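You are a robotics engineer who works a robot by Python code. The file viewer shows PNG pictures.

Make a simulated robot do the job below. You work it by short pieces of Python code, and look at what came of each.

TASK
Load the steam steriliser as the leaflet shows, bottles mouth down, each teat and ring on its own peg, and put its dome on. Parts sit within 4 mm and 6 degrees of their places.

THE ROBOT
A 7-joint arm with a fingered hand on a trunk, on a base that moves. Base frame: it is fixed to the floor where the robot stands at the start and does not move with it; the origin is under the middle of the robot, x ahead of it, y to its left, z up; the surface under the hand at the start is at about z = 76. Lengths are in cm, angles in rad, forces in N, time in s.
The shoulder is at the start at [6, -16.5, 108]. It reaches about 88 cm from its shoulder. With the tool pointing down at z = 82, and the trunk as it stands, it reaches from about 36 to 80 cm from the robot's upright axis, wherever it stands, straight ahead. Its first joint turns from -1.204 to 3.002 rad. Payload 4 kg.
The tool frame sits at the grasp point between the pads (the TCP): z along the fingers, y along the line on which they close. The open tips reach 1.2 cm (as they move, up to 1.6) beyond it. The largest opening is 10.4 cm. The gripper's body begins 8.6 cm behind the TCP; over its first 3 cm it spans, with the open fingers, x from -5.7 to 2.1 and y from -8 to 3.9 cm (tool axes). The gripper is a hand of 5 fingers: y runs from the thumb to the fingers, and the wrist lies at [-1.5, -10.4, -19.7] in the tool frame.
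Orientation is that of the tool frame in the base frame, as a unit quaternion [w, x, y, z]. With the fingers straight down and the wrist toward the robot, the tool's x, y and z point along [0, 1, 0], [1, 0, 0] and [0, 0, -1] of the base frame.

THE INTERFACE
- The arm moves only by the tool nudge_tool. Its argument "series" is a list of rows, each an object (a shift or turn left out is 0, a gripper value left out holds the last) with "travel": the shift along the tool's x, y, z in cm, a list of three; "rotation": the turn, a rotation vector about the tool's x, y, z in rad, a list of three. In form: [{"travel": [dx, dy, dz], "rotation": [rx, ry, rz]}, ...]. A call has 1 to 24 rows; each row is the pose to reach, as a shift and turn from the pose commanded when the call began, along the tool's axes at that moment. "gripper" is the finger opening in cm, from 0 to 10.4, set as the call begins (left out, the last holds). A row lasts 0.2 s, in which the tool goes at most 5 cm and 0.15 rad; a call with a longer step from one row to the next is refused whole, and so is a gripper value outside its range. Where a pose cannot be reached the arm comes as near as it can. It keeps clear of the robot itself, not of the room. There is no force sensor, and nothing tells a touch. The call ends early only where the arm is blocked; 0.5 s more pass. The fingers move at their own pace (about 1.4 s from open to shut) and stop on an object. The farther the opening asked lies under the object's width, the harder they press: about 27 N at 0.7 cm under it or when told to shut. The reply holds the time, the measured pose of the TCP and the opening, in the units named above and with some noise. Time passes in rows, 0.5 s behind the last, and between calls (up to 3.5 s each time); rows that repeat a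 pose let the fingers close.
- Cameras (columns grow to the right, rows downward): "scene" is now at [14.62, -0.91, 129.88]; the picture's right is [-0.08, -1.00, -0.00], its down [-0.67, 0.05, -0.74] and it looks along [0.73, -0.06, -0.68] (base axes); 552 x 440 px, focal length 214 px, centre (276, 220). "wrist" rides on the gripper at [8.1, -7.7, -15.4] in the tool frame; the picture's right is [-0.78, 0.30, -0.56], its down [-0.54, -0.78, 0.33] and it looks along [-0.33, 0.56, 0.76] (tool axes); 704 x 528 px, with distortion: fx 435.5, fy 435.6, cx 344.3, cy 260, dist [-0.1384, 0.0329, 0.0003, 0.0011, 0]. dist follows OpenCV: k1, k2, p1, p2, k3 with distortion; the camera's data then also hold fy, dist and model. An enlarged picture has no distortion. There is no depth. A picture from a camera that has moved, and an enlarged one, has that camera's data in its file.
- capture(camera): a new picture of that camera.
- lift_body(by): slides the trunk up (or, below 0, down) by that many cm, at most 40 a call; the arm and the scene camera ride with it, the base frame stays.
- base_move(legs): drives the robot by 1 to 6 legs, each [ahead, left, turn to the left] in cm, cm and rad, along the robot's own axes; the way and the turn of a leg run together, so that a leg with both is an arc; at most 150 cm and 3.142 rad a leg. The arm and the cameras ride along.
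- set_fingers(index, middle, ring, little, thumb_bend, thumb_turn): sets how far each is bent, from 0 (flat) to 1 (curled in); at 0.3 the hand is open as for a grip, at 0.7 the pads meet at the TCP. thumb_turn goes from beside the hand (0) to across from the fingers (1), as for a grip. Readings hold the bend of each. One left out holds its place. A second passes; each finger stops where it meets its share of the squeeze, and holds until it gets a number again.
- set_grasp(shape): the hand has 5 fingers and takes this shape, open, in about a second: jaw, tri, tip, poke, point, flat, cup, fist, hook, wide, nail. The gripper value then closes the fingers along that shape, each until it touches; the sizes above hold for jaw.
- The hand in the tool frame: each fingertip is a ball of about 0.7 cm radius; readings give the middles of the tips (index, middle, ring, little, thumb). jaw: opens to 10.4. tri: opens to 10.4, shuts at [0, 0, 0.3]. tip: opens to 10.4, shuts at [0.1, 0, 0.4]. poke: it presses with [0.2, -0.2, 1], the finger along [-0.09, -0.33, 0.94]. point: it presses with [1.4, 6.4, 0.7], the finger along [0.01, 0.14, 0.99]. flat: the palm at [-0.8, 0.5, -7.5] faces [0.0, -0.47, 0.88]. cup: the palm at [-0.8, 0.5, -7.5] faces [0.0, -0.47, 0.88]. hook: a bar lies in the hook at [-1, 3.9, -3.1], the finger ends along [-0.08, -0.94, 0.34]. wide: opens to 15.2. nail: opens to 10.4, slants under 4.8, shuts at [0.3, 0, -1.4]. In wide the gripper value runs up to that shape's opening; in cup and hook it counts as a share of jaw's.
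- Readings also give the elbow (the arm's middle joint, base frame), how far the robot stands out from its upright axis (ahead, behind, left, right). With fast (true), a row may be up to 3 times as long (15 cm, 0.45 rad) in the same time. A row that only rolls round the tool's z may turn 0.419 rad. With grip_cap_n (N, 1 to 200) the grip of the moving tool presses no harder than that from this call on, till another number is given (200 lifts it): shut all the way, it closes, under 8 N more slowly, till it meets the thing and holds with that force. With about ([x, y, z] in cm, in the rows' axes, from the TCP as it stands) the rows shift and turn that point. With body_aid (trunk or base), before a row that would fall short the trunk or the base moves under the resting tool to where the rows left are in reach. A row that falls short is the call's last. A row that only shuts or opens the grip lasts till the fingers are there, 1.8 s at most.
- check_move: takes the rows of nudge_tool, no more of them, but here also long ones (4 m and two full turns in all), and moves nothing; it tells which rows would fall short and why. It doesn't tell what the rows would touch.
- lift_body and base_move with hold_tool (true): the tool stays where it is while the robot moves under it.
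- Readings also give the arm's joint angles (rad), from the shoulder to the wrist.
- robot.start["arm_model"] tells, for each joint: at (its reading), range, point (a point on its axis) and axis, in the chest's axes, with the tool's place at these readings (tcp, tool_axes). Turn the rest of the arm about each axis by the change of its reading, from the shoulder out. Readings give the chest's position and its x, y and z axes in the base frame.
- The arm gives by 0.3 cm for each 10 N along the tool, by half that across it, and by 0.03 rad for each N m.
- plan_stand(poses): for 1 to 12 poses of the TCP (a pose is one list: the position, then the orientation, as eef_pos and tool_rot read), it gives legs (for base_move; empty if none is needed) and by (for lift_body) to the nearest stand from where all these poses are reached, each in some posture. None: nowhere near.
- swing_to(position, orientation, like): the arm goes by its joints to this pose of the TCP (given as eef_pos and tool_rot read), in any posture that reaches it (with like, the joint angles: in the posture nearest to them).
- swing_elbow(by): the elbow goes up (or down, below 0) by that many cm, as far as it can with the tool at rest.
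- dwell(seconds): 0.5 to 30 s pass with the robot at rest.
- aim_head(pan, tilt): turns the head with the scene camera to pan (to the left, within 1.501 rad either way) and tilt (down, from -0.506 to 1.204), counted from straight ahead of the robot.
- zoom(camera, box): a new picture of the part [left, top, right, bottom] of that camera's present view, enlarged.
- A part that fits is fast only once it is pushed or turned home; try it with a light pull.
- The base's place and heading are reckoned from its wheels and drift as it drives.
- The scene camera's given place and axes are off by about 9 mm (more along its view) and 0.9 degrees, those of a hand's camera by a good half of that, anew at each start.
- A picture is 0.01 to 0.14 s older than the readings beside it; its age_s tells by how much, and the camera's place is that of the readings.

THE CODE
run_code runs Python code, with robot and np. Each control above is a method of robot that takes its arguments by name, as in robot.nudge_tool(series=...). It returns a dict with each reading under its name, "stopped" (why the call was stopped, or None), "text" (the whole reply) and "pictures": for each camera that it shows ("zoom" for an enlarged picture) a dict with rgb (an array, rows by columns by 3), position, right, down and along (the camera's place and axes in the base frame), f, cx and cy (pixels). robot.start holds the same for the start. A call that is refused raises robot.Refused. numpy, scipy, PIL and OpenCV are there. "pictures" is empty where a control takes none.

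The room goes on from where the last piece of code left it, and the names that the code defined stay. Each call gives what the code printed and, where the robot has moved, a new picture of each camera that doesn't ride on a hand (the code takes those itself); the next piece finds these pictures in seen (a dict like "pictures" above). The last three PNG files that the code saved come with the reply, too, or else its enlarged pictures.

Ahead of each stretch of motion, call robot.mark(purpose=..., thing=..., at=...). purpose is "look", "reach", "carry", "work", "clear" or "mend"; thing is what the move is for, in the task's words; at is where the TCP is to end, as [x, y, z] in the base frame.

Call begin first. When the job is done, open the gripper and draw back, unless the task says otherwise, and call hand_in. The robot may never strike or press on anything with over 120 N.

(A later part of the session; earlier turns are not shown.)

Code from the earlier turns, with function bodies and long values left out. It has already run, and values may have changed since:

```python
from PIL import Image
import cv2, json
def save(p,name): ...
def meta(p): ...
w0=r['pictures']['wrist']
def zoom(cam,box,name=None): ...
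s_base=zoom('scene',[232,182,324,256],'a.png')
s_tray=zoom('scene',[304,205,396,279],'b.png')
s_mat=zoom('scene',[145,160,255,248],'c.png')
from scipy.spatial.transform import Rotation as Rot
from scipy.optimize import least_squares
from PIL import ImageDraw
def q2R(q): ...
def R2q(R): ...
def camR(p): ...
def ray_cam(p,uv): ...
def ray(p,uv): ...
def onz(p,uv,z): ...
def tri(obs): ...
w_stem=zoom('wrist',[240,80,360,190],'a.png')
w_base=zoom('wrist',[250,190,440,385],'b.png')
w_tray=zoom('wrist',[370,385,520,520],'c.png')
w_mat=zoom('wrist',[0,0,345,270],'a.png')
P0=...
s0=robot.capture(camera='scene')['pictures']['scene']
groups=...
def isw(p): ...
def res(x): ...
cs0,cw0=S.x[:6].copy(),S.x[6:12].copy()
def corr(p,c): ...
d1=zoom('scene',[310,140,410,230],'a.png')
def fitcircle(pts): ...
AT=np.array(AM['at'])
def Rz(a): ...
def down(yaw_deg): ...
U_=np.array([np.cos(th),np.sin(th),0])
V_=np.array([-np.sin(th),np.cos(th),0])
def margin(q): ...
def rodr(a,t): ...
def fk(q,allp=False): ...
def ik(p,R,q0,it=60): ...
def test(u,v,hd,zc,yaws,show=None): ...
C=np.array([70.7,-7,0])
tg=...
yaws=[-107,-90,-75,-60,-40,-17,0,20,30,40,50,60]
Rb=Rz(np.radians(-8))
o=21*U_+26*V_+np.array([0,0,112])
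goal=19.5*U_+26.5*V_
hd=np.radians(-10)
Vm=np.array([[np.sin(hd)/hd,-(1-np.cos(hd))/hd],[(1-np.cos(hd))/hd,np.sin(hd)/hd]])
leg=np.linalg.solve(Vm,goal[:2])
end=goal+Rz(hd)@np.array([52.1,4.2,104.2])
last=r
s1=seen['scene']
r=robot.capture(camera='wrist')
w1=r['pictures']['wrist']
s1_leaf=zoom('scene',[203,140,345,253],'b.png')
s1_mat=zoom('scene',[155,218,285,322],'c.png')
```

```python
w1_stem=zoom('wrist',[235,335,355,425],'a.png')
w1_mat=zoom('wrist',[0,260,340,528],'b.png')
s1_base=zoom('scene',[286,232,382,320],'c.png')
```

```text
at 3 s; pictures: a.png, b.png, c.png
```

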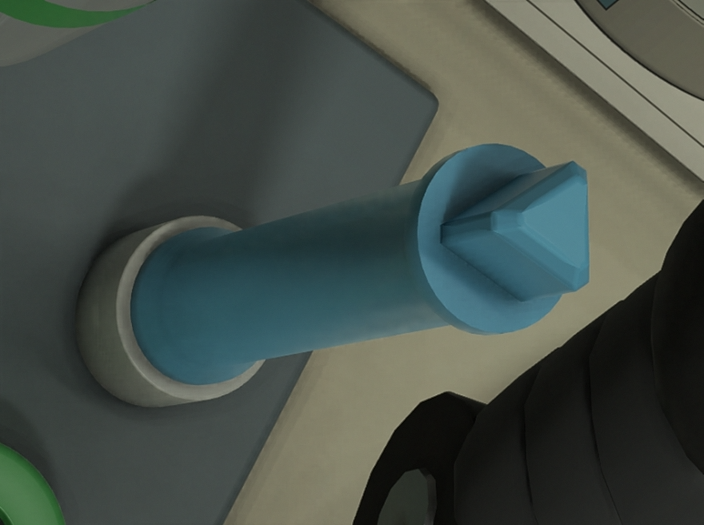

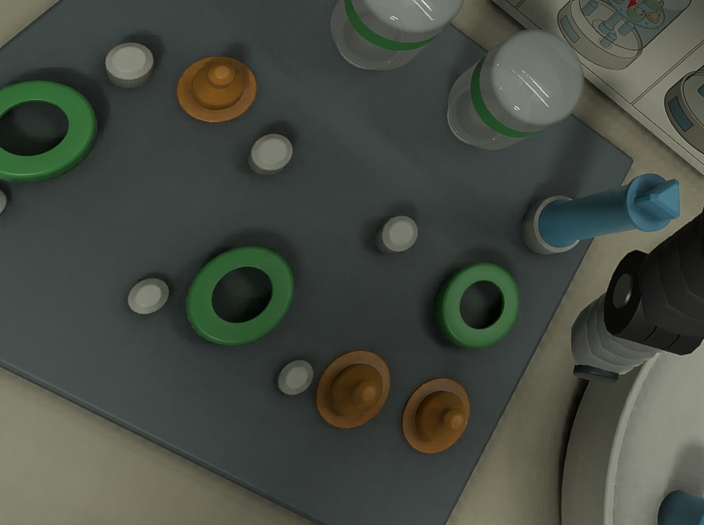

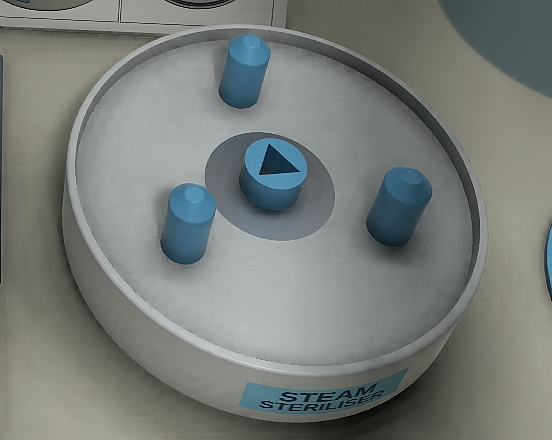

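```python
w1_bot=zoom('wrist',[55,155,315,360],'a.png')
w1_base=zoom('wrist',[330,420,474,528],'b.png')
s1_tray=zoom('scene',[378,255,470,335],'c.png')
s1_stem=zoom('scene',[222,210,314,284])
```

```text
at 3 s; pictures: a.png, b.png, c.png
```

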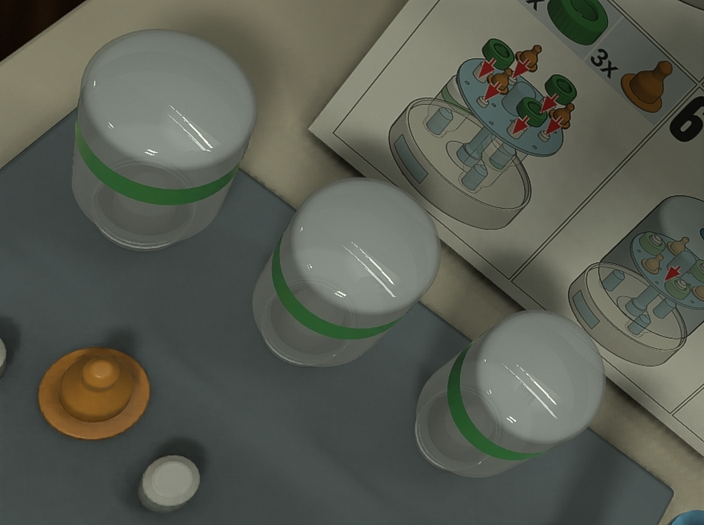

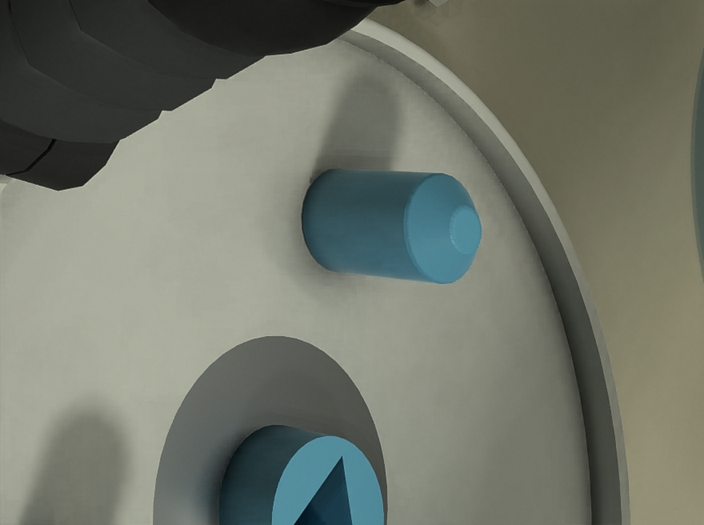

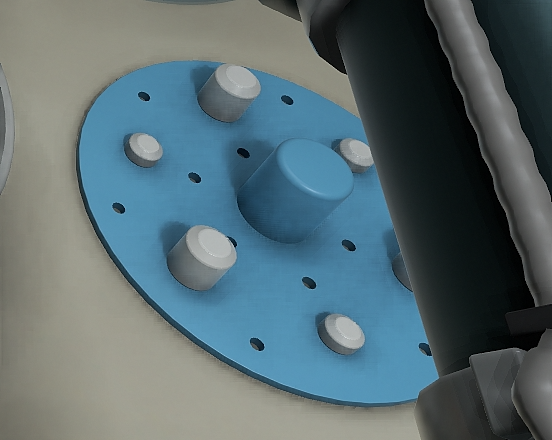

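```python
from scipy.sparse import lil_matrix
OBS=[]
def tag(p,cam,stand,station): p['cam']=cam;p['stand']=stand;p['st']=station;return p
for p in (s0,s_base,s_tray,s_mat,d1): tag(p,'s',0,'s0')
for p in (w0,w_stem,w_base,w_tray,w_mat): tag(p,'w',0,'w0')
for p in (s1,s1_leaf,s1_mat,s1_base,s1_tray,s1_stem): tag(p,'s',1,'s1')
for p in (w1,w1_stem,w1_mat,w1_bot,w1_base): tag(p,'w',1,'w1')
for n,v in P0.items():
    for p,uv in v: OBS.append((n,p,uv))
def add(p,d):
    for n,uv in d.items(): OBS.append((n,p,uv))
add(s1_mat,{'matFL':(14,408),'matFR':(524,417),'matBR':(527,105),'ms1':(111,331),'ms2':(232,334),'ms3':(353,336),'mt1':(145,216),'mt2':(256,218),'mt3':(368,220),'teatA':(197,188),'teatB':(396,304),'teatC':(470,294),'ringA':(112,274),'ringB':(285,298),'ringC':(454,232)})
add(w1_mat,{'ms2':(148,296),'ms3':(296,377),'mt1':(129,61),'mt2':(271,152),'mt3':(400,233),'teatA':(221,73),'teatB':(366,392),'teatC':(453,420),'ringB':(241,295),'ringC':(482,305)})
add(w1_stem,{'matBR':(439,100)})
add(w_mat,{'ringC':(507,351)})
add(s1_base,{'tri_a':(269,143),'tri_l':(259,176),'tri_r':(300,171),'pegL':(193,194),'pegB':(250,41),'pegR':(411,177),'lab1':(246,382),'lab2':(409,368)})
add(s_base,{'pegB':(282,61),'pegR':(371,168)})
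add(w1_base,{'pegB':(464,230),'tri_a':(342,456)})
add(s1_tray,{'tTallL':(213,241),'tTallB':(238,77),'tShortF':(344,329),'tShortR':(357,151),'h1':(257,344),'h4':(309,283),'h5':(348,245),'h6':(287,100),'h7':(194,178),'hub':(315,167),'h8':(118,208),'h9':(144,96),'tShortL':(144,145)})
add(s_tray,{'h8':(129,201),'h9':(197,131),'tShortL':(172,158)})
groups['holes']+=['h8','h9'];groups['ring'].append('ringC');groups['peg']=['pegL','pegB','pegR'];groups['short'].append('tShortL')
CAL={'s':cs0.copy(),'w':cw0.copy(),'odo':np.zeros(3),'st':{}}
LM={}
EXTRA=[]
def campose(p,cal=None):
    cal=cal or CAL
    c=cal[p['cam']]+cal['st'].get(p['st'],np.zeros(6))
    R=p.get('_R')
    if R is None: R=p['_R']=camR(p)
    o=p['position']+R@c[:3];R=R@cv2.Rodrigues(c[3:].copy())[0]
    if p['stand']==0:
        d=cal['odo'];Q=Rz(d[2]);o=Q@(o-[70,0,0])+[70+d[0],d[1],0];R=Q@R
    return o,R
def cray(p,uv):
    o,R=campose(p);d=R@ray_cam(p,uv);return o,d/np.linalg.norm(d)
def conz(p,uv,z):
    o,d=cray(p,uv);return o+d*(z-o[2])/d[2]
def ctri(obs):
    A=np.zeros((3,3));b=np.zeros(3);rs=[]
    for p,uv in obs:
        o,d=cray(p,uv);M=np.eye(3)-np.outer(d,d);A+=M;b+=M@o;rs.append((o,M))
    X=np.linalg.solve(A,b);return X,[round(float(np.linalg.norm(M@(X-o))),2) for o,M in rs]
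def proj(p,X):
    o,R=campose(p);v=(np.atleast_2d(X)-o)@R;x=v[:,:2]/v[:,2:]
    if 'dist' in p:
        k1,k2,p1,p2,k3=p['dist'];r2=(x**2).sum(1);f=1+k1*r2+k2*r2**2+k3*r2**3
        x=np.c_[x[:,0]*f+2*p1*x[:,0]*x[:,1]+p2*(r2+2*x[:,0]**2),x[:,1]*f+p1*(r2+2*x[:,1]**2)+2*p2*x[:,0]*x[:,1]]
    return x*[p['f'],p.get('fy',p['f'])]+[p['cx'],p['cy']]
def BA(verbose=True):
    names=sorted({n for n,_,_ in OBS if sum(1 for m,_,_ in OBS if m==n)>1})
    ob=[(names.index(n),p,ray_cam(p,uv)[:2]) for n,p,uv in OBS if n in names]
    sts=sorted({p['st'] for _,p,_ in ob});rep={p['st']:p for _,p,_ in ob}
    for n in names:
        if n not in LM: LM[n]=ctri([(p,uv) for m,p,uv in OBS if m==n])[0]
    li=np.array([o[0] for o in ob]);si=np.array([sts.index(o[1]['st']) for o in ob]);xy=np.array([o[2] for o in ob])
    sig=np.array([np.hypot(1.0/o[1]['f'],0.0004) for o in ob])
    ns=len(sts)
    def unpack(x): return {'s':x[:6],'w':x[6:12],'odo':x[12:15],'st':dict(zip(sts,x[15:15+6*ns].reshape(-1,6)))},x[15+6*ns:].reshape(-1,3)
    def f(x):
        cal,X=unpack(x);ps=[campose(rep[s],cal) for s in sts];O=np.array([a for a,_ in ps]);RR=np.array([b for _,b in ps])
        v=np.einsum('ni,nij->nj',X[li]-O[si],RR[si]);r=[((v[:,:2]/v[:,2:]-xy)/sig[:,None]).ravel()]
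        for g in groups.values():
            z=np.array([X[names.index(n),2] for n in g if n in names])
            if len(z): r.append((z-z.mean())/0.03)
        L=dict(zip(names,X))
        r.append([(L['h1'][2]-L['matFL'][2])/0.25,(L['matFL'][2]-76.3)/1.5])
        for e in EXTRA: r.append(np.atleast_1d(e(L,cal)))
        r+=[x[:3]/[.5,.5,.8],x[3:6]/0.009,x[6:9]/[.3,.3,.45],x[9:12]/0.006,x[12:15]/[1.5,1.5,.02],(x[15:15+6*ns].reshape(-1,6)/[.04,.04,.04,.0015,.0015,.0015]).ravel()]
        return np.concatenate(r)
    x0=np.r_[CAL['s'],CAL['w'],CAL['odo'],np.concatenate([CAL['st'].get(s,np.zeros(6)) for s in sts]),np.concatenate([LM[n] for n in names])]
    S=least_squares(f,x0,loss='soft_l1',f_scale=1.5,x_scale='jac',max_nfev=40)
    cal,X=unpack(S.x);CAL.update(cal);LM.update(zip(names,X))
    cov=np.linalg.inv(S.jac.T@S.jac);sd=np.sqrt(np.diag(cov))
    if verbose:
        print('scene',cal['s'][:3],np.degrees(cal['s'][3:]),'sd',sd[:3],np.degrees(sd[3:6]))
        print('wrist',cal['w'][:3],np.degrees(cal['w'][3:]),'sd',sd[6:9],np.degrees(sd[9:12]),'odo',cal['odo'])
        e=np.linalg.norm(S.fun[:2*len(ob)].reshape(-1,2),axis=1);print('rms',np.sqrt((e**2).mean()),[(names[li[i]],sts[si[i]],round(e[i],1)) for i in np.argsort(-e)[:6]])
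        print('st',{s:(np.round(v[:3],2).tolist(),np.round(np.degrees(v[3:]),2).tolist()) for s,v in cal['st'].items()})
    return dict(zip(names,sd[15+6*ns:].reshape(-1,3)))
SD=BA()
for n in SD: print(n,LM[n],SD[n])
```

```text
scene [ 0.43 -0.36  1.09] [-0.38  0.62  0.62] sd [0.41 0.35 0.75] [0.19 0.29 0.26]
wrist [-0.16  0.03 -0.41] [-0.2  -0.35 -0.23] sd [0.29 0.29 0.5 ] [0.22 0.25 0.27] odo [-0.39 -0.42 -0.  ]
rms 0.6193162811291155 [('tTallL', 's1', np.float64(2.2)), ('matFR', 's1', np.float64(1.7)), ('matFL', 'w0', np.float64(1.3)), ('tri_l', 's0', np.float64(1.1)), ('hub', 'w0', np.float64(1.1)), ('matBR', 's1', np.float64(1.1))]
st {'s0': ([0.0, -0.0, 0.0], [-0.0, 0.03, 0.01]), 's1': ([-0.0, -0.0, 0.0], [-0.01, -0.01, 0.01]), 'w0': ([-0.01, 0.0, 0.0], [-0.01, -0.02, -0.01]), 'w1': ([0.01, -0.0, -0.01], [-0.0, 0.0, -0.0])}
h1 [ 54.75 -24.53  75.46] [0.58 1.02 0.96]
h2 [ 52.54 -31.67  75.46] [0.63 1.16 0.96]
h3 [ 57.62 -37.16  75.46] [0.59 1.28 0.96]
h4 [ 56.44 -28.96  75.47] [0.57 1.11 0.96]
h5 [ 57.46 -32.2   75.47] [0.57 1.18 0.96]
h6 [ 64.92 -35.49  75.47] [0.53 1.25 0.96]
h7 [ 62.43 -27.59  75.46] [0.51 1.09 0.96]
h8 [ 62.05 -22.84  75.47] [0.5  0.99 0.96]
h9 [ 67.15 -28.38  75.47] [0.49 1.11 0.96]
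hub [ 59.83 -29.98  79.76] [0.54 1.13 0.89]
lab1 [61.23 -1.85 80.09] [0.45 0.6  0.87]
lab2 [59.82 -9.56 80.09] [0.48 0.74 0.87]
matBR [87.51  2.44 75.4 ] [0.53 0.56 0.96]
matFL [73.04 38.24 75.39] [0.4  0.53 0.96]
matFR [64.41  9.35 75.4 ] [0.41 0.45 0.96]
ms1 [75.98 32.66 76.31] [0.41 0.44 0.94]
ms2 [73.81 25.41 76.31] [0.39 0.38 0.94]
ms3 [71.67 18.16 76.31] [0.38 0.37 0.94]
mt1 [83.21 30.48 77.53] [0.47 0.43 0.92]
mt2 [81.05 23.27 77.53] [0.44 0.38 0.92]
mt3 [78.92 15.99 77.53] [0.42 0.39 0.92]
pegB [76.78 -8.61 85.12] [0.43 0.73 0.78]
pegL [68.49 -1.66 85.12] [0.4  0.6  0.78]
pegR [ 66.56 -12.31  85.11] [0.43 0.79 0.78]
ringA [79.3  32.37 77.47] [0.44 0.45 0.92]
ringB [74.6  21.89 77.47] [0.39 0.37 0.92]
ringC [76.47 10.62 77.47] [0.4  0.44 0.92]
tShortF [ 54.06 -28.14  76.32] [0.6  1.09 0.95]
tShortL [ 64.33 -25.8   76.32] [0.5  1.05 0.95]
tShortR [ 61.18 -35.84  76.32] [0.55 1.25 0.95]
tTallB [ 65.67 -31.73  78.  ] [0.51 1.17 0.91]
tTallL [ 58.51 -24.03  78.  ] [0.53 1.01 0.91]
tTallR [ 55.47 -34.1   78.  ] [0.6  1.21 0.91]
teatA [83.65 26.77 78.85] [0.47 0.4  0.89]
teatB [71.63 15.3  78.85] [0.38 0.39 0.89]
teatC [71.08 10.85 78.85] [0.38 0.43 0.89]
tri_a [71.89 -7.78 82.55] [0.41 0.71 0.83]
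tri_l [70.12 -6.35 82.54] [0.41 0.68 0.83]
tri_r [69.81 -8.54 82.54] [0.42 0.72 0.83]
at 3 s; pictures: none, as the robot has not moved
```

```python
def toolpose(r): return np.array(r['eef_pos'],float),q2R(r['tool_rot'])
def draw(p,curves=(),pts=(),name=None,gain=1.0):
    im=Image.fromarray(np.clip(np.asarray(p['rgb'])*float(gain),0,255).astype(np.uint8));d=ImageDraw.Draw(im)
    for c in curves:
        col='red'
        if isinstance(c,tuple): c,col=c
        d.line([tuple(u) for u in proj(p,c)],fill=col,width=1)
    for X in pts:
        u=proj(p,X)[0];d.line([u[0]-4,u[1],u[0]+4,u[1]],fill='yellow');d.line([u[0],u[1]-4,u[0],u[1]+4],fill='yellow')
    if name: im.save(name)
    return im
def circ(c,r,n=(0,0,1),N=49):
    n=np.array(n,float);n/=np.linalg.norm(n);a=np.cross(n,[1,0,0] if abs(n[0])<.9 else [0,1,0]);a/=np.linalg.norm(a);b=np.cross(n,a)
    t=np.linspace(0,2*np.pi,N);return np.array(c,float)+r*(np.outer(np.cos(t),a)+np.outer(np.sin(t),b))
def ball(p,c,r): return circ(c,r,np.array(c)-campose(p)[0])
def tipsW(r):
    t,R=toolpose(r);return t+np.array(r['fingertips'])@R.T
def shot(cam,box=None,name=None):
    p=robot.capture(camera=cam)['pictures'][cam] if box is None else robot.zoom(camera=cam,box=[float(b) for b in box])['pictures']['zoom']
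    tag(p,cam[0],1,cam[0]+'_%.1f'%last['time']);p['r']={k:v for k,v in last.items() if k!='pictures'}
    if name: save(p,name)
    return p
def look(cam,X,half,name=None):
    # enlarged picture around the world point X; half = half width in pixels of the plain picture
    p=shot(cam);u=proj(p,X)[0];H,W=p['rgb'].shape[:2];hh=half*H/W
    u=[np.clip(u[0],half,W-half),np.clip(u[1],hh,H-hh)]
    return shot(cam,[u[0]-half,u[1]-hh,u[0]+half,u[1]+hh],name)
robot.mark(purpose='reach',thing='stem',at=[81.9,7.4,84.5])
last=robot.set_grasp(shape='tri');print(last['text'])
a=shot('wrist',[250,170,500,500]);draw(a,[ball(a,t,.7) for t in tipsW(last)],name='a.png',gain=2)
b=shot('scene',[185,140,287,222]);draw(b,[ball(b,t,.7) for t in tipsW(last)],name='b.png',gain=1.5)
```

```text
time: 3.5
eef_pos: [79.51, 14.97, 104.32]
tool_rot: [-0.001, 0.767, 0.641, 0.0]
opening: 10.23
shape: tri
bend: [0.31, 0.3, 0.92, 0.92, 0.3, 0.97]
fingertips: [[0.81, 5.79, 0.31], [-0.87, 5.94, 0.44], [-2.56, -0.89, -4.96], [-3.71, -0.99, -5.48], [-0.03, -5.91, 0.22]]
joint angles: [1.688, 0.363, -1.204, 1.834, -2.021, 1.833, -1.822]
elbow: [60.34, -13.24, 112.69]
trunk travel left (down, up): [-57.5, 33.5]
robot x, y, heading: [27.64, 20.03, -0.172]
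stands out: [59.6, 24.0, 24.0, 33.8]
chest position: [27.87, 19.88, 107.91]
chest axes: [[0.9844, -0.1759, -0.0028], [0.1759, 0.9844, 0.0015], [0.0025, -0.0019, 1.0]]
head pan, tilt: [-0.079, 0.74]
at 4 s; pictures: scene, a.png, b.png
```

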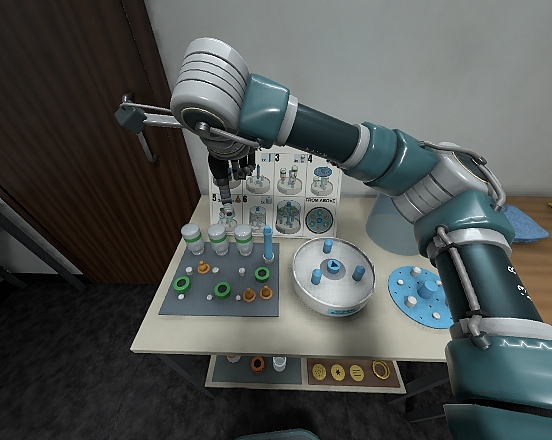

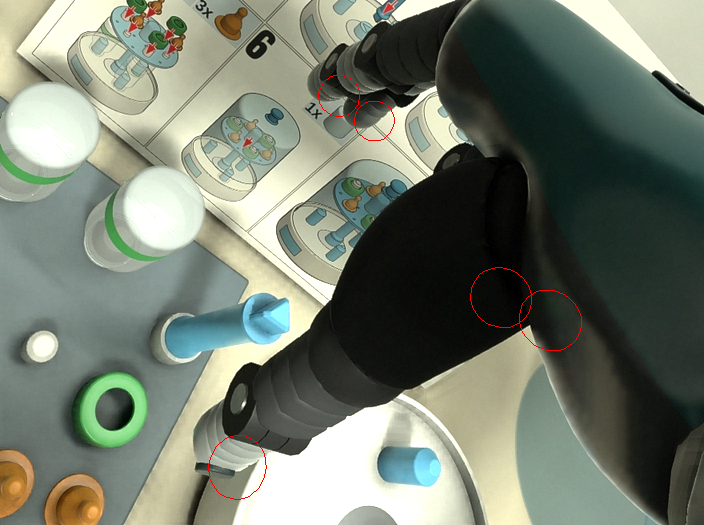

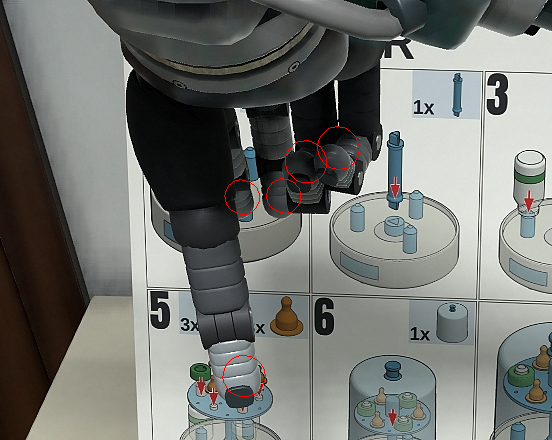

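```python
T=tipsW(last)
fa=look('wrist',T[0],59);fb=look('wrist',T[4],59)
im=Image.new('RGB',(1408,528));im.paste(draw(fa,[ball(fa,t,.7) for t in T],gain=2.5),(0,0));im.paste(draw(fb,[ball(fb,t,.7) for t in T],gain=2.5),(704,0));im.save('a.png')
fc=shot('scene',[185,145,277,219]);draw(fc,[],gain=2).resize((1104,880),Image.BICUBIC).save('b.png')
print(proj(fa,T),proj(fb,T),proj(fc,T)*2)
```

```text
[[ 350.42  264.1 ]
 [ 487.01  361.21]
 [ 978.35 1046.44]
 [1169.04 1134.8 ]
 [ -44.66 1704.38]] [[  711.15 -1036.69]
 [  833.45  -949.73]
 [ 1273.39  -336.18]
 [ 1444.14  -257.06]
 [  357.39   252.95]] [[536.94 377.59]
 [628.75 374.98]
 [678.38 299.17]
 [750.07 268.68]
 [540.93 774.31]]
at 4 s; pictures: a.png, b.png
```

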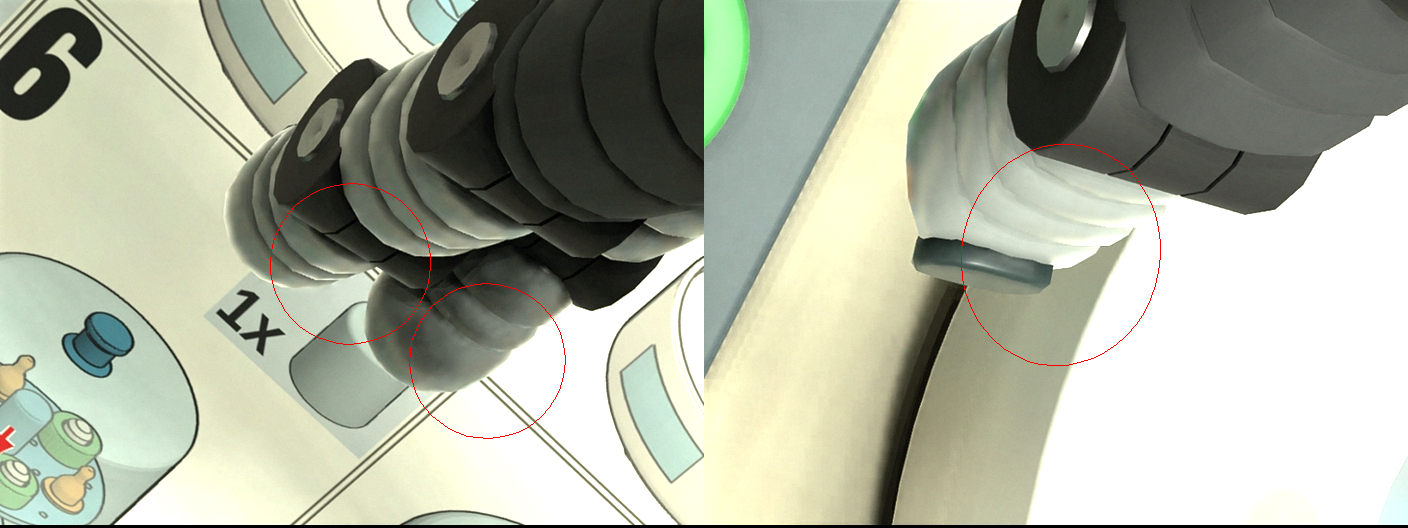

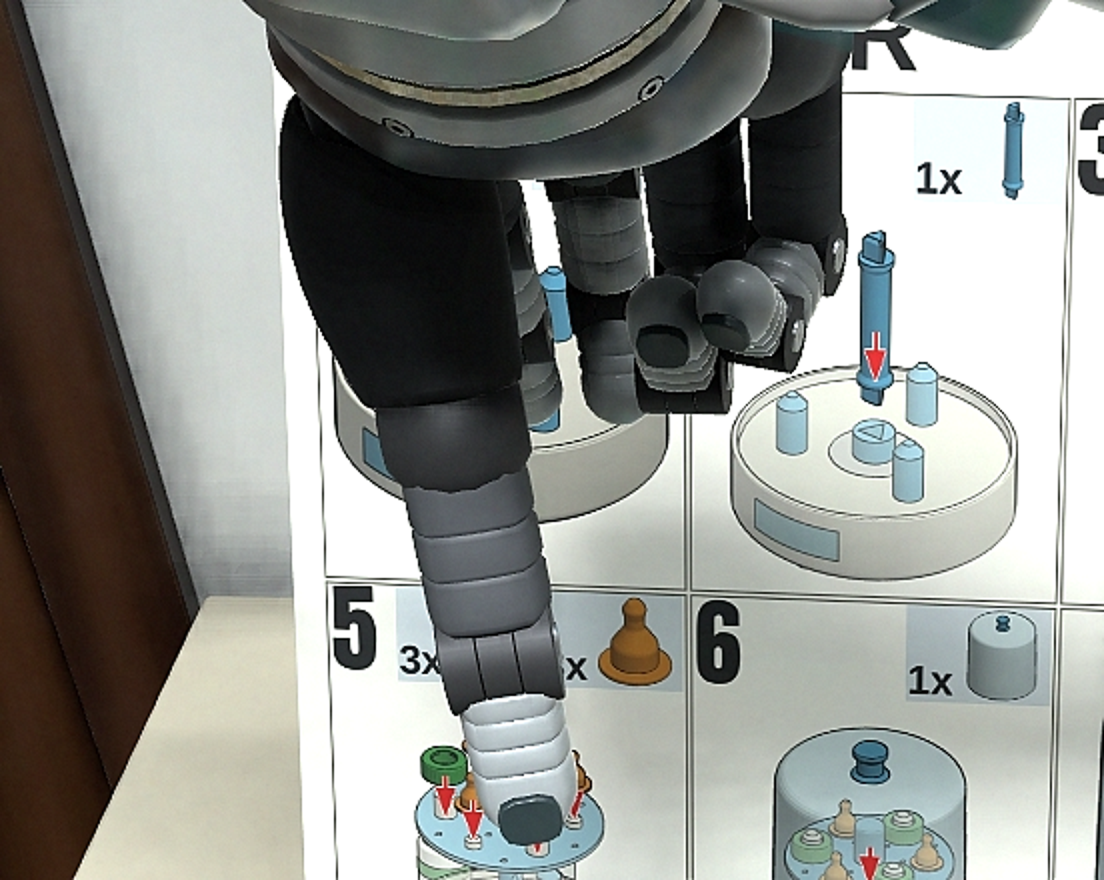

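```python
def addtip(p,i,uv,sig=0.08):
    X=tipsW(p['r'])[i];xy=ray_cam(p,uv)[:2]
    def e(L,cal):
        o,R=campose(p,cal);v=(X-o)@R;return (v[:2]/v[2]-xy)*v[2]/sig
    EXTRA.append(e)
addtip(fa,0,(302,210));addtip(fa,1,(441,315));addtip(fb,4,(303,170),0.2)
addtip(fc,1,(310,192),.1);addtip(fc,2,(334,157),.15);addtip(fc,4,(263,389),.1)
SD=BA()
for n in ['matFL','matBR','h1','tri_a','tri_l','tri_r','pegB','ringC']: print(n,LM[n],SD[n])
save(s1_stem,'a.png')
```

```text
scene [ 0.6  -0.42  0.87] [-0.32  0.71  0.63] sd [0.23 0.16 0.46] [0.18 0.25 0.24]
wrist [ 0.19  0.46 -0.74] [-0.25 -0.26 -0.2 ] sd [0.1  0.1  0.24] [0.2  0.22 0.24] odo [-0.13 -0.15 -0.  ]
rms 0.6236232126580086 [('tTallL', 's1', np.float64(2.2)), ('matFR', 's1', np.float64(1.7)), ('matFL', 'w0', np.float64(1.3)), ('matFL', 's0', np.float64(1.2)), ('matBR', 's1', np.float64(1.1)), ('tri_l', 's0', np.float64(1.1))]
st {'s0': ([0.01, -0.0, 0.0], [-0.01, 0.04, 0.01]), 's1': ([0.0, -0.0, 0.0], [-0.01, -0.0, 0.01]), 'w0': ([-0.01, -0.0, 0.0], [-0.0, -0.02, -0.01]), 'w1': ([0.0, -0.0, -0.01], [0.0, -0.01, 0.0])}
matFL [72.57 37.71 76.25] [0.23 0.3  0.38]
matBR [86.85  2.33 76.26] [0.19 0.2  0.38]
h1 [ 54.42 -24.28  76.34] [0.36 0.45 0.39]
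tri_a [71.39 -7.74 83.33] [0.2  0.28 0.31]
tri_l [69.64 -6.32 83.32] [0.21 0.26 0.31]
tri_r [69.34 -8.49 83.32] [0.21 0.28 0.31]
pegB [76.22 -8.57 85.87] [0.18 0.28 0.29]
ringC [75.94 10.43 78.29] [0.16 0.14 0.36]
at 4 s; pictures: a.png
```

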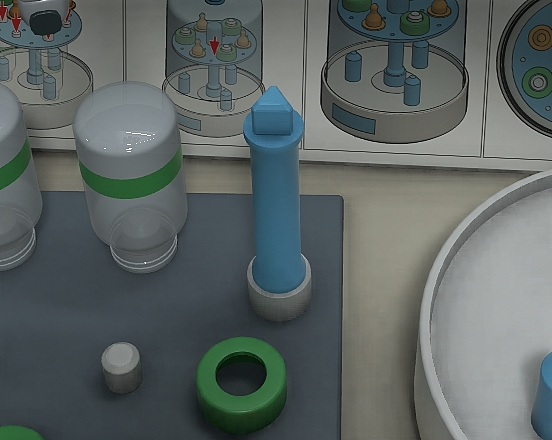

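```python
def fitc(obs,x0,fixz=None,fixr=None):
    # obs: [(pic,[uv,...])]; horizontal circle x,y,z,r
    rays=[cray(p,u) for p,us in obs for u in us];O=np.array([a for a,_ in rays]);D=np.array([b for _,b in rays])
    def f(x):
        P=O+D*((x[2]-O[:,2])/D[:,2])[:,None];r=np.linalg.norm(P[:,:2]-x[:2],axis=1)-x[3]
        return np.r_[r,0 if fixz is None else 10*(x[2]-fixz),0 if fixr is None else 10*(x[3]-fixr)]
    s=least_squares(f,np.array(x0,float),loss='soft_l1',f_scale=.03);return s.x,round(float(np.sqrt((s.fun**2).mean())),3)
col=[(w1_stem,[(418,228),(432,178),(460,153),(495,144),(530,155),(424,270),(448,312),(490,333),(530,325),(555,303)]),(w_stem,[(409,122),(418,98),(435,89),(420,160),(445,183),(480,192),(500,181),(507,160)]),(s1_stem,[(244,126),(251,112),(297,112),(304,126),(295,143),(274,149),(254,143)])]
print('collar',fitc(col,[82,7.5,89,1.4]))
hol=[(w1_stem,[(117,300),(130,258),(160,226),(200,216),(235,225),(125,345),(150,385),(200,401),(240,388)]),(w_stem,[(210,345),(220,325),(240,319),(220,385),(250,412),(285,420),(308,405),(314,385)]),(s1_stem,[(247,272),(256,294),(280,301),(303,292),(311,272)])]
print('holder',fitc(hol,[82,7.5,78.5,1.6]))
print('key tip',ctri([(w1_stem,(582,170)),(s1_stem,(274,88))]))
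for z in (89,90,90.5): print(z,[conz(w1_stem,u,z) for u in [(442,233),(523,298)]],[conz(w1_stem,u,z+1.5) for u in [(498,222),(579,166),(583,287)]])
ta,tl,tr=LM['tri_a'],LM['tri_l'],LM['tri_r'];sock=(ta+tl+tr)/3
def ang(v): return np.degrees(np.arctan2(v[1],v[0]))
print('socket',sock,[(round(ang(t-sock),1),round(np.linalg.norm((t-sock)[:2]),2)) for t in (ta,tl,tr)])
pc=(LM['pegB']+LM['pegL']+LM['pegR'])/3
print('pegs',pc,[(round(ang(LM[n]-pc),1),round(np.linalg.norm((LM[n]-pc)[:2]),2)) for n in ('pegB','pegL','pegR')])
tc=(LM['tTallB']+LM['tTallL']+LM['tTallR'])/3
print('tray',tc,LM['hub'],[(round(ang(LM[n]-tc),1),round(np.linalg.norm((LM[n]-tc)[:2]),2)) for n in ('tTallB','tTallL','tTallR','tShortL','tShortF','tShortR')])
```

```text
collar (array([81.08,  7.28, 88.92,  1.35]), 0.034)
holder (array([81.05,  7.32, 78.52,  1.59]), 0.054)
key tip (array([81.93,  7.  , 90.48]), [0.05, 0.05])
89 [array([80.87,  8.21, 89.  ]), array([80.34,  6.7 , 89.  ])] [array([80.86,  8.16, 90.5 ]), array([81.99,  7.03, 90.5 ]), array([80.36,  6.62, 90.5 ])]
90 [array([80.6 ,  8.73, 90.  ]), array([80.09,  7.27, 90.  ])] [array([80.58,  8.7 , 91.5 ]), array([81.67,  7.61, 91.5 ]), array([80.1 ,  7.22, 91.5 ])]
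90.5 [array([80.47,  8.99, 90.5 ]), array([79.96,  7.55, 90.5 ])] [array([80.44,  8.97, 92.  ]), array([81.52,  7.9 , 92.  ]), array([79.97,  7.51, 92.  ])]
socket [70.12 -7.52 83.32] [(np.float64(-10.0), np.float64(1.29)), (np.float64(112.1), np.float64(1.29)), (np.float64(-129.1), np.float64(1.25))]
pegs [70.12 -7.48 85.87] [(np.float64(-10.1), np.float64(6.19)), (np.float64(109.8), np.float64(6.17)), (np.float64(-130.3), np.float64(6.19))]
tray [ 59.5  -29.65  78.85] [ 59.44 -29.68  80.58] [(np.float64(-17.2), np.float64(5.99)), (np.float64(103.0), np.float64(6.02)), (np.float64(-136.9), np.float64(5.99)), (np.float64(43.0), np.float64(6.01)), (np.float64(162.6), np.float64(6.04)), (np.float64(-77.6), np.float64(5.96))]
at 4 s; pictures: none, as the robot has not moved
```

```python
from scipy.spatial.transform import Slerp
CMD=list(toolpose(last))
def path(wps,start,v=4.0,w=0.13,acc=1.5,blend=3.0,vend=None):
    P=[np.array(start[0],float)]+[np.array(p,float) for p,_ in wps];Rs=[start[1]]
    for _,R in wps: Rs.append(Rs[-1] if R is None else R)
    R0=Rs[0];k=v/w
    Y=np.array([np.r_[p,k*Rot.from_matrix(R@R0.T).as_rotvec()] for p,R in zip(P,Rs)])
    nrm=lambda d:max(np.linalg.norm(d[:3]),np.linalg.norm(d[3:]))
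    pts=[Y[0]]
    for i in range(1,len(Y)-1):
        a,b=Y[i-1]-Y[i],Y[i+1]-Y[i];la,lb=nrm(a),nrm(b)
        if la<1e-6 or lb<1e-6: continue
        A=Y[i]+a*min(blend/la,.5);B=Y[i]+b*min(blend/lb,.5)
        for t in np.linspace(0,1,12): pts.append((1-t)**2*A+2*t*(1-t)*Y[i]+t*t*B)
    pts.append(Y[-1]);pts=np.array(pts);s=np.r_[0,np.cumsum([nrm(d) for d in np.diff(pts,axis=0)])];L=s[-1]
    n=1
    while True:
        i=np.arange(n);st=np.minimum(np.minimum(v,acc*(i+.6)),(vend if vend else acc*.5)+acc*(n-1-i)*.8)
        if st.sum()>=L: break
        n+=1
    ss=np.cumsum(st)*L/st.sum()
    out=[]
    for x in ss:
        y=np.array([np.interp(x,s,pts[:,j]) for j in range(6)]);out.append((y[:3],Rot.from_rotvec(y[3:]/k).as_matrix()@R0))
    return out
def rows(poses,start):
    return [{'travel':[round(float(x),3) for x in start[1].T@(p-start[0])],'rotation':[round(float(x),4) for x in Rot.from_matrix(start[1].T@R).as_rotvec()]} for p,R in poses]
def yawof(R): return np.degrees(np.arctan2(R[1,1],R[0,1]))
def status():
    t,R=toolpose(last);print('t=%.1f'%last['time'],'tcp',t,'yaw %.1f'%yawof(R),'zaxis',np.round(R[:,2],3).tolist(),'err',t-CMD[0],'open',last['opening'],'q',np.array(last['joint angles']),'stopped',last['stopped'])
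def send(poses,**kw):
    global last,CMD
    for i in range(0,len(poses),24):
        ch=poses[i:i+24];last=robot.nudge_tool(series=rows(ch,CMD),**kw);CMD=[ch[-1][0].copy(),ch[-1][1].copy()]
        if last['stopped']: print('STOPPED',last['text']);CMD=list(toolpose(last));break
    status();return last
def go(wps,grip=None,cap=None,hold=0,**kw):
    ps=path(wps,CMD,**kw);ps+=[ps[-1]]*hold;a={}
    if grip is not None: a['gripper']=float(grip)
    if cap is not None: a['grip_cap_n']=float(cap)
    return send(ps,**a)
def check(wps,**kw):
    ps=path(wps,CMD,**kw)
    if len(ps)>24: ps=[ps[i] for i in np.linspace(0,len(ps)-1,24).round().astype(int)]
    r=robot.check_move(series=rows(ps,CMD));print(len(ps),r['text'])
def grip(g,cap=None):
    a={'gripper':float(g)}
    if cap is not None: a['grip_cap_n']=float(cap)
    send([(CMD[0],CMD[1])],**a);print('tips',last['fingertips'])
def mark(p,t,at): robot.mark(purpose=p,thing=t,at=[round(float(x),2) for x in at])
stem=np.array([81.07,7.29,0])
wp=[(stem+[0,0,99],down(-10)),(stem+[0,0,93],None)]
check(wp)
mark('reach','stem',stem+[0,0,86.8])
go(wp,grip=5.0)
print(last['fingertips'])
w2=shot('wrist',name='a.png')
T=tipsW(last)
w2_stem=look('wrist',stem+[0,0,88],110);draw(w2_stem,[ball(w2_stem,t,.7) for t in T[[0,1,4]]]+[circ([81.08,7.28,88.92],1.35),circ([81.05,7.32,78.52],1.59)],name='b.png',gain=1.5)
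s2=look('scene',stem+[0,0,88],46);draw(s2,[ball(s2,t,.7) for t in T[[0,1,4]]]+[circ([81.08,7.28,88.92],1.35),circ([81.05,7.32,78.52],1.59)],name='c.png',gain=1.5)
```

```text
7 every row is in reach
fingertips at the last pose, as now bent (base frame): [[86.8, 7.2, 92.7], [86.6, 5.5, 92.6], [79.7, 5.0, 98.0], [79.3, 4.0, 98.6], [75.1, 8.4, 92.8]]
t=6.2 tcp [80.89  7.43 93.09] yaw -10.1 zaxis [-0.001, 0.002, -1.0] err [-0.18  0.14  0.09] open 4.99 q [ 1.52  0.61 -1.36  1.96 -2.17  1.58 -1.87] stopped None
[[0.87, 3.27, 0.35], [-0.82, 3.13, 0.38], [-2.41, -0.76, -5.48], [-3.62, -0.8, -6.2], [0.0, -3.35, 0.29]]
at 6 s; pictures: scene, a.png, b.png, c.png
```

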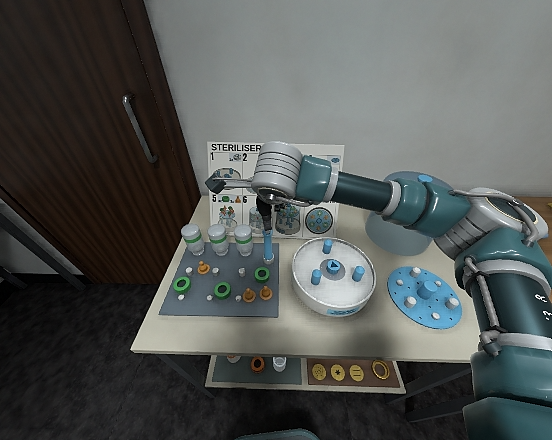

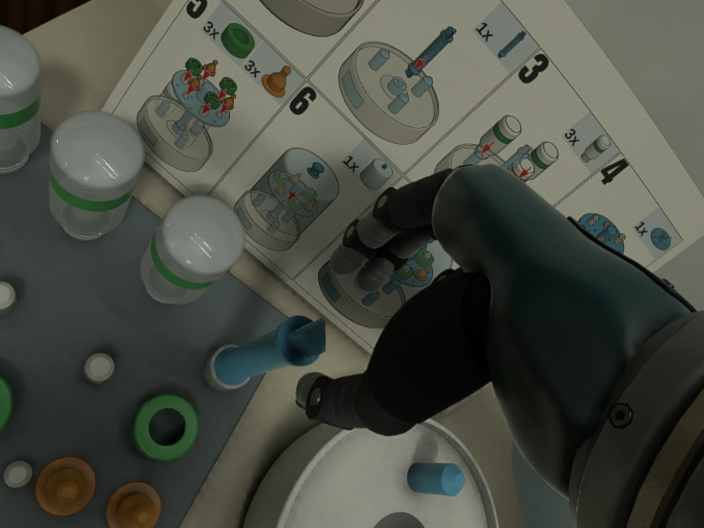

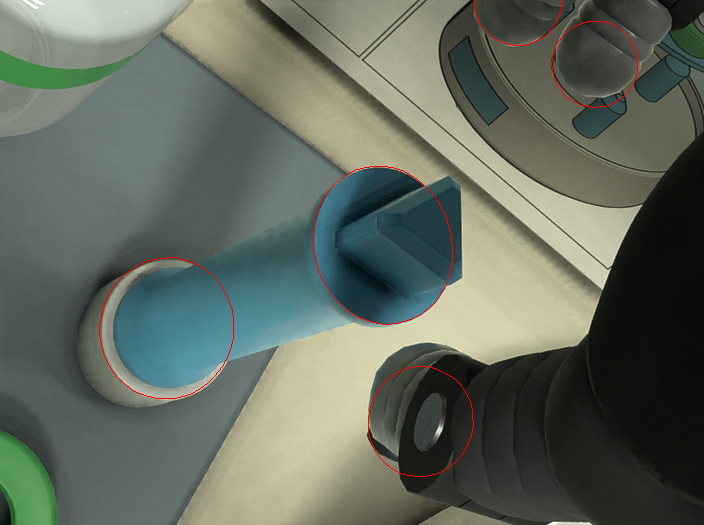

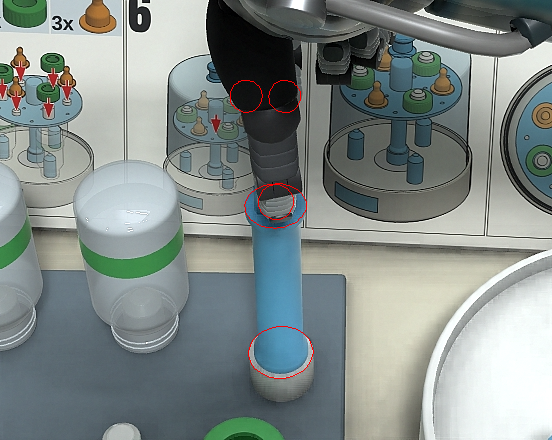

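```python
s2_dome=shot('scene',[350,160,470,262],'a.png')
s2_tray=shot('scene',[378,258,470,334],'b.png')
w2_mat=shot('wrist',[0,330,260,528],'c.png')
print(robot.dwell.__doc__)
```

```text
None
at 6 s; pictures: a.png, b.png, c.png
```

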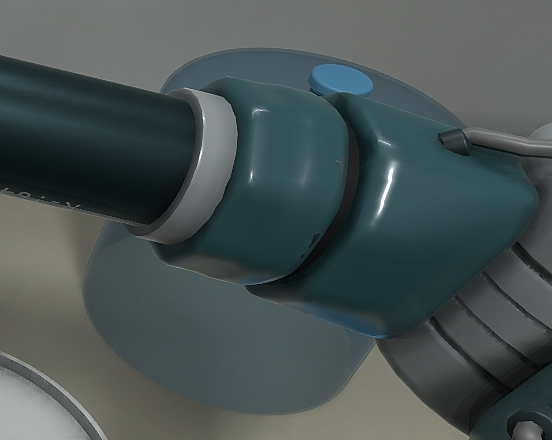

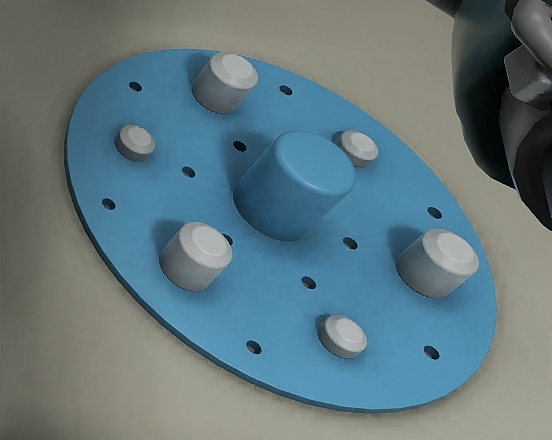

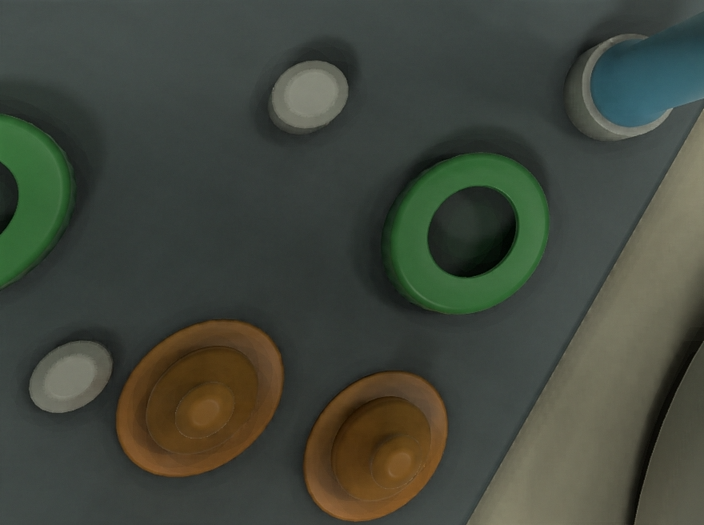

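```python
add(s2_tray,{'tTallL':(207,239),'tTallB':(235,67),'tTallR':(453,248),'tShortF':(345,332),'tShortR':(360,144),'h1':(254,347),'h2':(432,353),'h3':(434,213),'h4':(308,283),'h5':(350,243),'h6':(285,90),'h7':(188,172),'hub':(316,162),'h8':(108,204),'h9':(135,87),'tShortL':(135,138)})
add(w2_mat,{'mt3':(310,93),'ms3':(71,376),'ringC':(473,231),'teatB':(204,411),'teatC':(398,464)})
add(w2,{'pegB':(455,481)})
add(w2_stem,{'colC':(384,246)});add(w1_stem,{'colC':(494,238.5)});add(w_stem,{'colC':(458,139)});add(s1_stem,{'colC':(274,127)})
add(s2,{'matBR':(345,274)})
OBS=[o for o in OBS if not(o[0]=='tTallL' and o[1] is s1_tray)]
SD=BA()
for n in ['matFL','h1','tri_a','tri_l','tri_r','pegB','ringC','colC','teatC','hub']: print(n,LM[n],SD[n])
col2=col+[(w2_stem,[(313,235),(325,195),(350,172),(380,166),(410,174),(320,280),(345,314),(385,328),(420,318),(443,295)])]
print(fitc(col2,[82,7.5,89,1.4]))
print('shaft r', [round(float(np.linalg.norm(np.cross(cray(s2,u)[1],[0,0,1])/np.linalg.norm(np.cross(cray(s2,u)[1],[0,0,1]))@(LM['colC']-cray(s2,u)[0]))),2) for u in [(253,240),(302,240),(258,325),(302,325)]])
print('dome',fitc([(s2_dome,[(82,290),(105,342),(160,387),(230,411),(290,413),(340,395),(95,255)])],[82,-38,76,10],fixz=76.0))
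for z in (98,99,100,101,102): print(z,conz(s2_dome,(341,78),z))
```

```text
scene [ 0.67 -0.4   0.53] [-0.38  0.7   0.64] sd [0.2  0.14 0.28] [0.16 0.22 0.21]
wrist [ 0.19  0.44 -0.89] [-0.28 -0.27 -0.15] sd [0.09 0.09 0.19] [0.17 0.19 0.22] odo [-0.37 -0.24 -0.  ]
rms 0.7549708500236294 [('pegB', 'w_6.2', np.float64(4.8)), ('tTallL', 's_6.2', np.float64(2.1)), ('teatC', 'w1', np.float64(1.9)), ('matFR', 's1', np.float64(1.6)), ('hub', 'w0', np.float64(1.3)), ('matFL', 'w0', np.float64(1.3))]
st {'s0': ([0.01, -0.0, 0.0], [0.0, 0.05, 0.03]), 's1': ([0.0, -0.0, -0.0], [-0.01, 0.01, 0.02]), 's_6.2': ([-0.0, 0.01, 0.01], [-0.02, -0.01, -0.03]), 'w0': ([-0.01, -0.0, 0.01], [0.0, -0.03, -0.03]), 'w1': ([0.01, -0.0, -0.0], [0.0, -0.02, -0.01]), 'w_6.2': ([-0.0, -0.01, -0.01], [0.01, 0.02, 0.03])}
matFL [72.5 37.9 76. ] [0.22 0.21 0.25]
h1 [ 54.18 -24.6   76.08] [0.23 0.29 0.27]
tri_a [71.3  -7.94 83.12] [0.15 0.17 0.21]
tri_l [69.53 -6.5  83.11] [0.16 0.17 0.21]
tri_r [69.22 -8.68 83.11] [0.16 0.18 0.21]
pegB [76.16 -8.77 85.67] [0.14 0.17 0.2 ]
ringC [75.92 10.4  78.01] [0.14 0.11 0.23]
colC [81.05  7.26 88.82] [0.13 0.1  0.17]
teatC [70.49 10.59 79.46] [0.14 0.11 0.21]
hub [ 59.21 -30.02  80.37] [0.24 0.32 0.26]
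(array([81.09,  7.21, 88.75,  1.37]), 0.036)
shaft r [1.08, 1.15, 1.08, 1.07]
dome (array([ 80.67, -38.  ,  76.  ,  10.14]), 0.065)
98 [ 80.63 -37.78  98.  ]
99 [ 79.43 -36.11  99.  ]
100 [ 78.23 -34.45 100.  ]
101 [ 77.03 -32.78 101.  ]
102 [ 75.83 -31.11 102.  ]
at 6 s; pictures: none, as the robot has not moved
```

```python
OBS=[o for o in OBS if not(o[0]=='pegB' and o[1] is w2)]
stem=np.array([81.06,7.24,0])
CMD=list(toolpose(last))
go([(stem+[0,0,91],down(-10)),(stem+[0,0,86.6],None)],grip=4.2,v=2.5)
t,R=toolpose(last)
if np.linalg.norm((t-stem)[:2])<0.16:
    grip(0,cap=20)
a=look('wrist',stem+[0,0,86],110,'a.png');b=look('scene',stem+[0,0,84],46,'b.png')
```

```text
t=7.4 tcp [81.12  7.13 86.49] yaw -10.2 zaxis [-0.004, 0.002, -1.0] err [ 0.06 -0.11 -0.11] open 4.1 q [ 1.41  0.63 -1.44  1.96 -2.3   1.49 -1.83] stopped None
t=8.9 tcp [81.14  7.14 86.54] yaw -10.1 zaxis [-0.001, 0.002, -1.0] err [ 0.08 -0.1  -0.06] open 1.55 q [ 1.41  0.63 -1.44  1.96 -2.3   1.49 -1.83] stopped None
tips [[0.89, 1.77, 0.44], [-0.88, 1.26, 0.4], [-2.47, -0.69, -5.71], [-3.68, -0.83, -6.28], [0.1, -1.27, 0.21]]
at 9 s; pictures: scene, a.png, b.png
```

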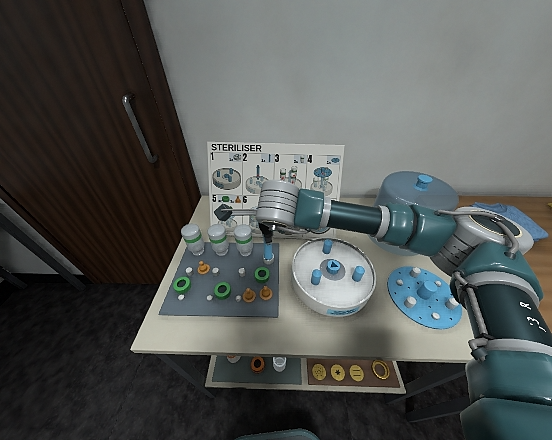

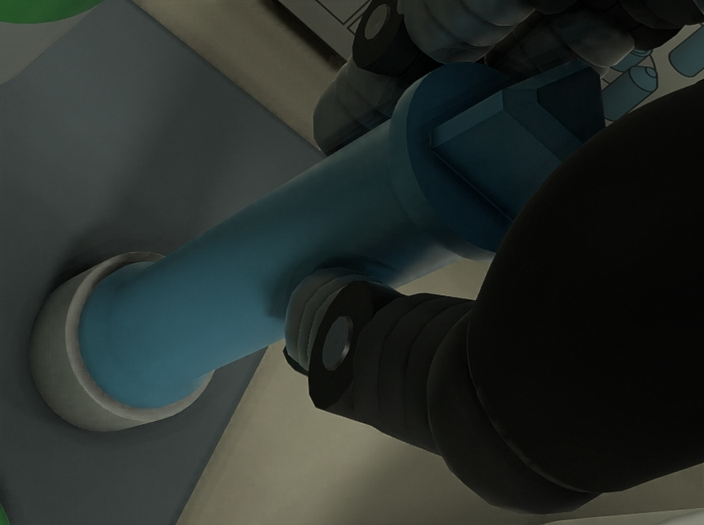

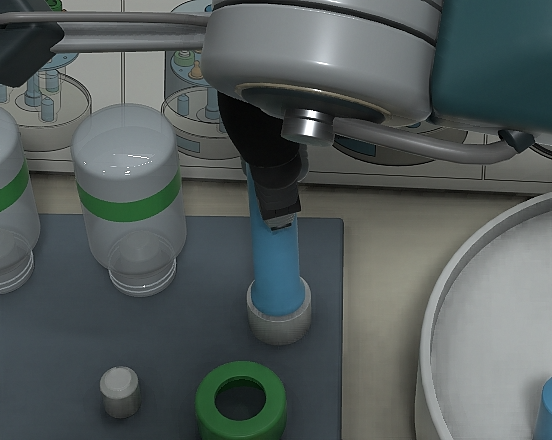

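```python
T=tipsW(last)
cv=[circ([81.07,7.23,88.78],1.37),circ([81.05,7.28,78.35],1.59)]
draw(a,[(ball(a,t,.7),'lime') for t in T[[0,1,4]]]+cv,name='a.png',gain=2.2)
draw(b,[(ball(b,t,.7),'lime') for t in T[[0,1,4]]]+cv,name='b.png',gain=1.5)
s3_dome=shot('scene',[365,160,475,250],'c.png')
w3=a;s3=b
```

```text
at 9 s; pictures: a.png, b.png, c.png
```

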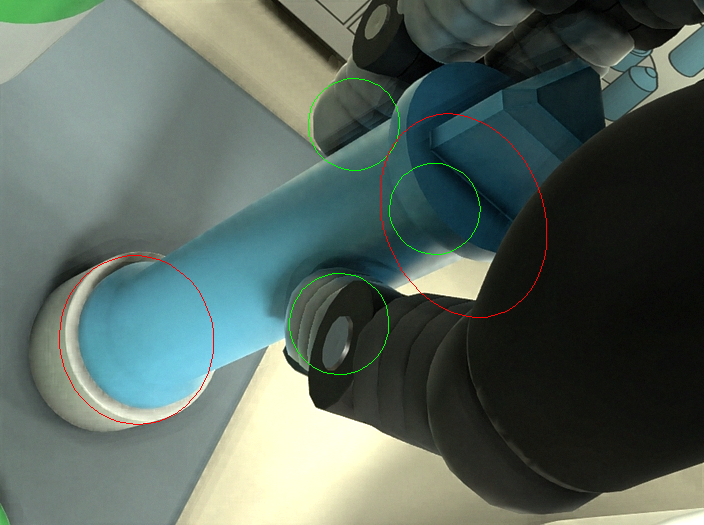

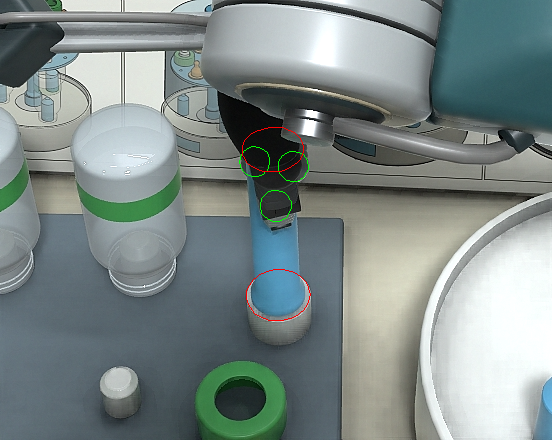

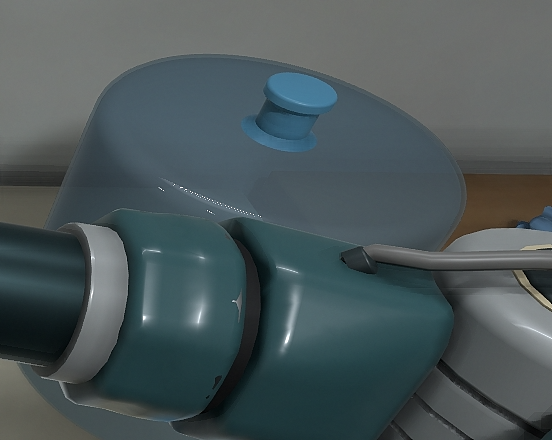

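```python
sock=(LM['tri_a']+LM['tri_l']+LM['tri_r'])/3;print(sock)
p0=CMD[0].copy()
mark('carry','stem',[sock[0],sock[1],91.5])
go([(p0+[0.15,0,3.5],None)],v=1.4,acc=.8,vend=1.4) if False else None
go([(p0+[0.2,0,4],None),(p0+[0,0,11],None),(np.array([sock[0],sock[1],97.5]),down(-3.5)),(np.array([sock[0],sock[1],96]),None)],v=3.0,acc=.7)
print(last['fingertips'])
w4=look('wrist',[sock[0],sock[1],91],130);draw(w4,name='a.png',gain=1.8)
s4=look('scene',[sock[0],sock[1],89],46);draw(s4,name='b.png',gain=1.3)
w4b=look('wrist',[sock[0],sock[1],84.5],59);draw(w4b,name='c.png',gain=1.8)
```

```text
[70.02 -7.71 83.11]
t=12.4 tcp [69.97 -7.88 96.07] yaw -3.2 zaxis [-0.001, -0.001, -1.0] err [-0.05 -0.17  0.07] open 1.41 q [ 1.49  1.24 -1.2   2.26 -1.91  1.41 -2.24] stopped None
[[1.01, 1.58, 0.37], [-0.84, 1.34, 0.33], [-2.5, -0.35, -6.65], [-3.67, -0.49, -7.12], [0.1, -1.27, 0.21]]
at 12 s; pictures: scene, a.png, b.png, c.png
```

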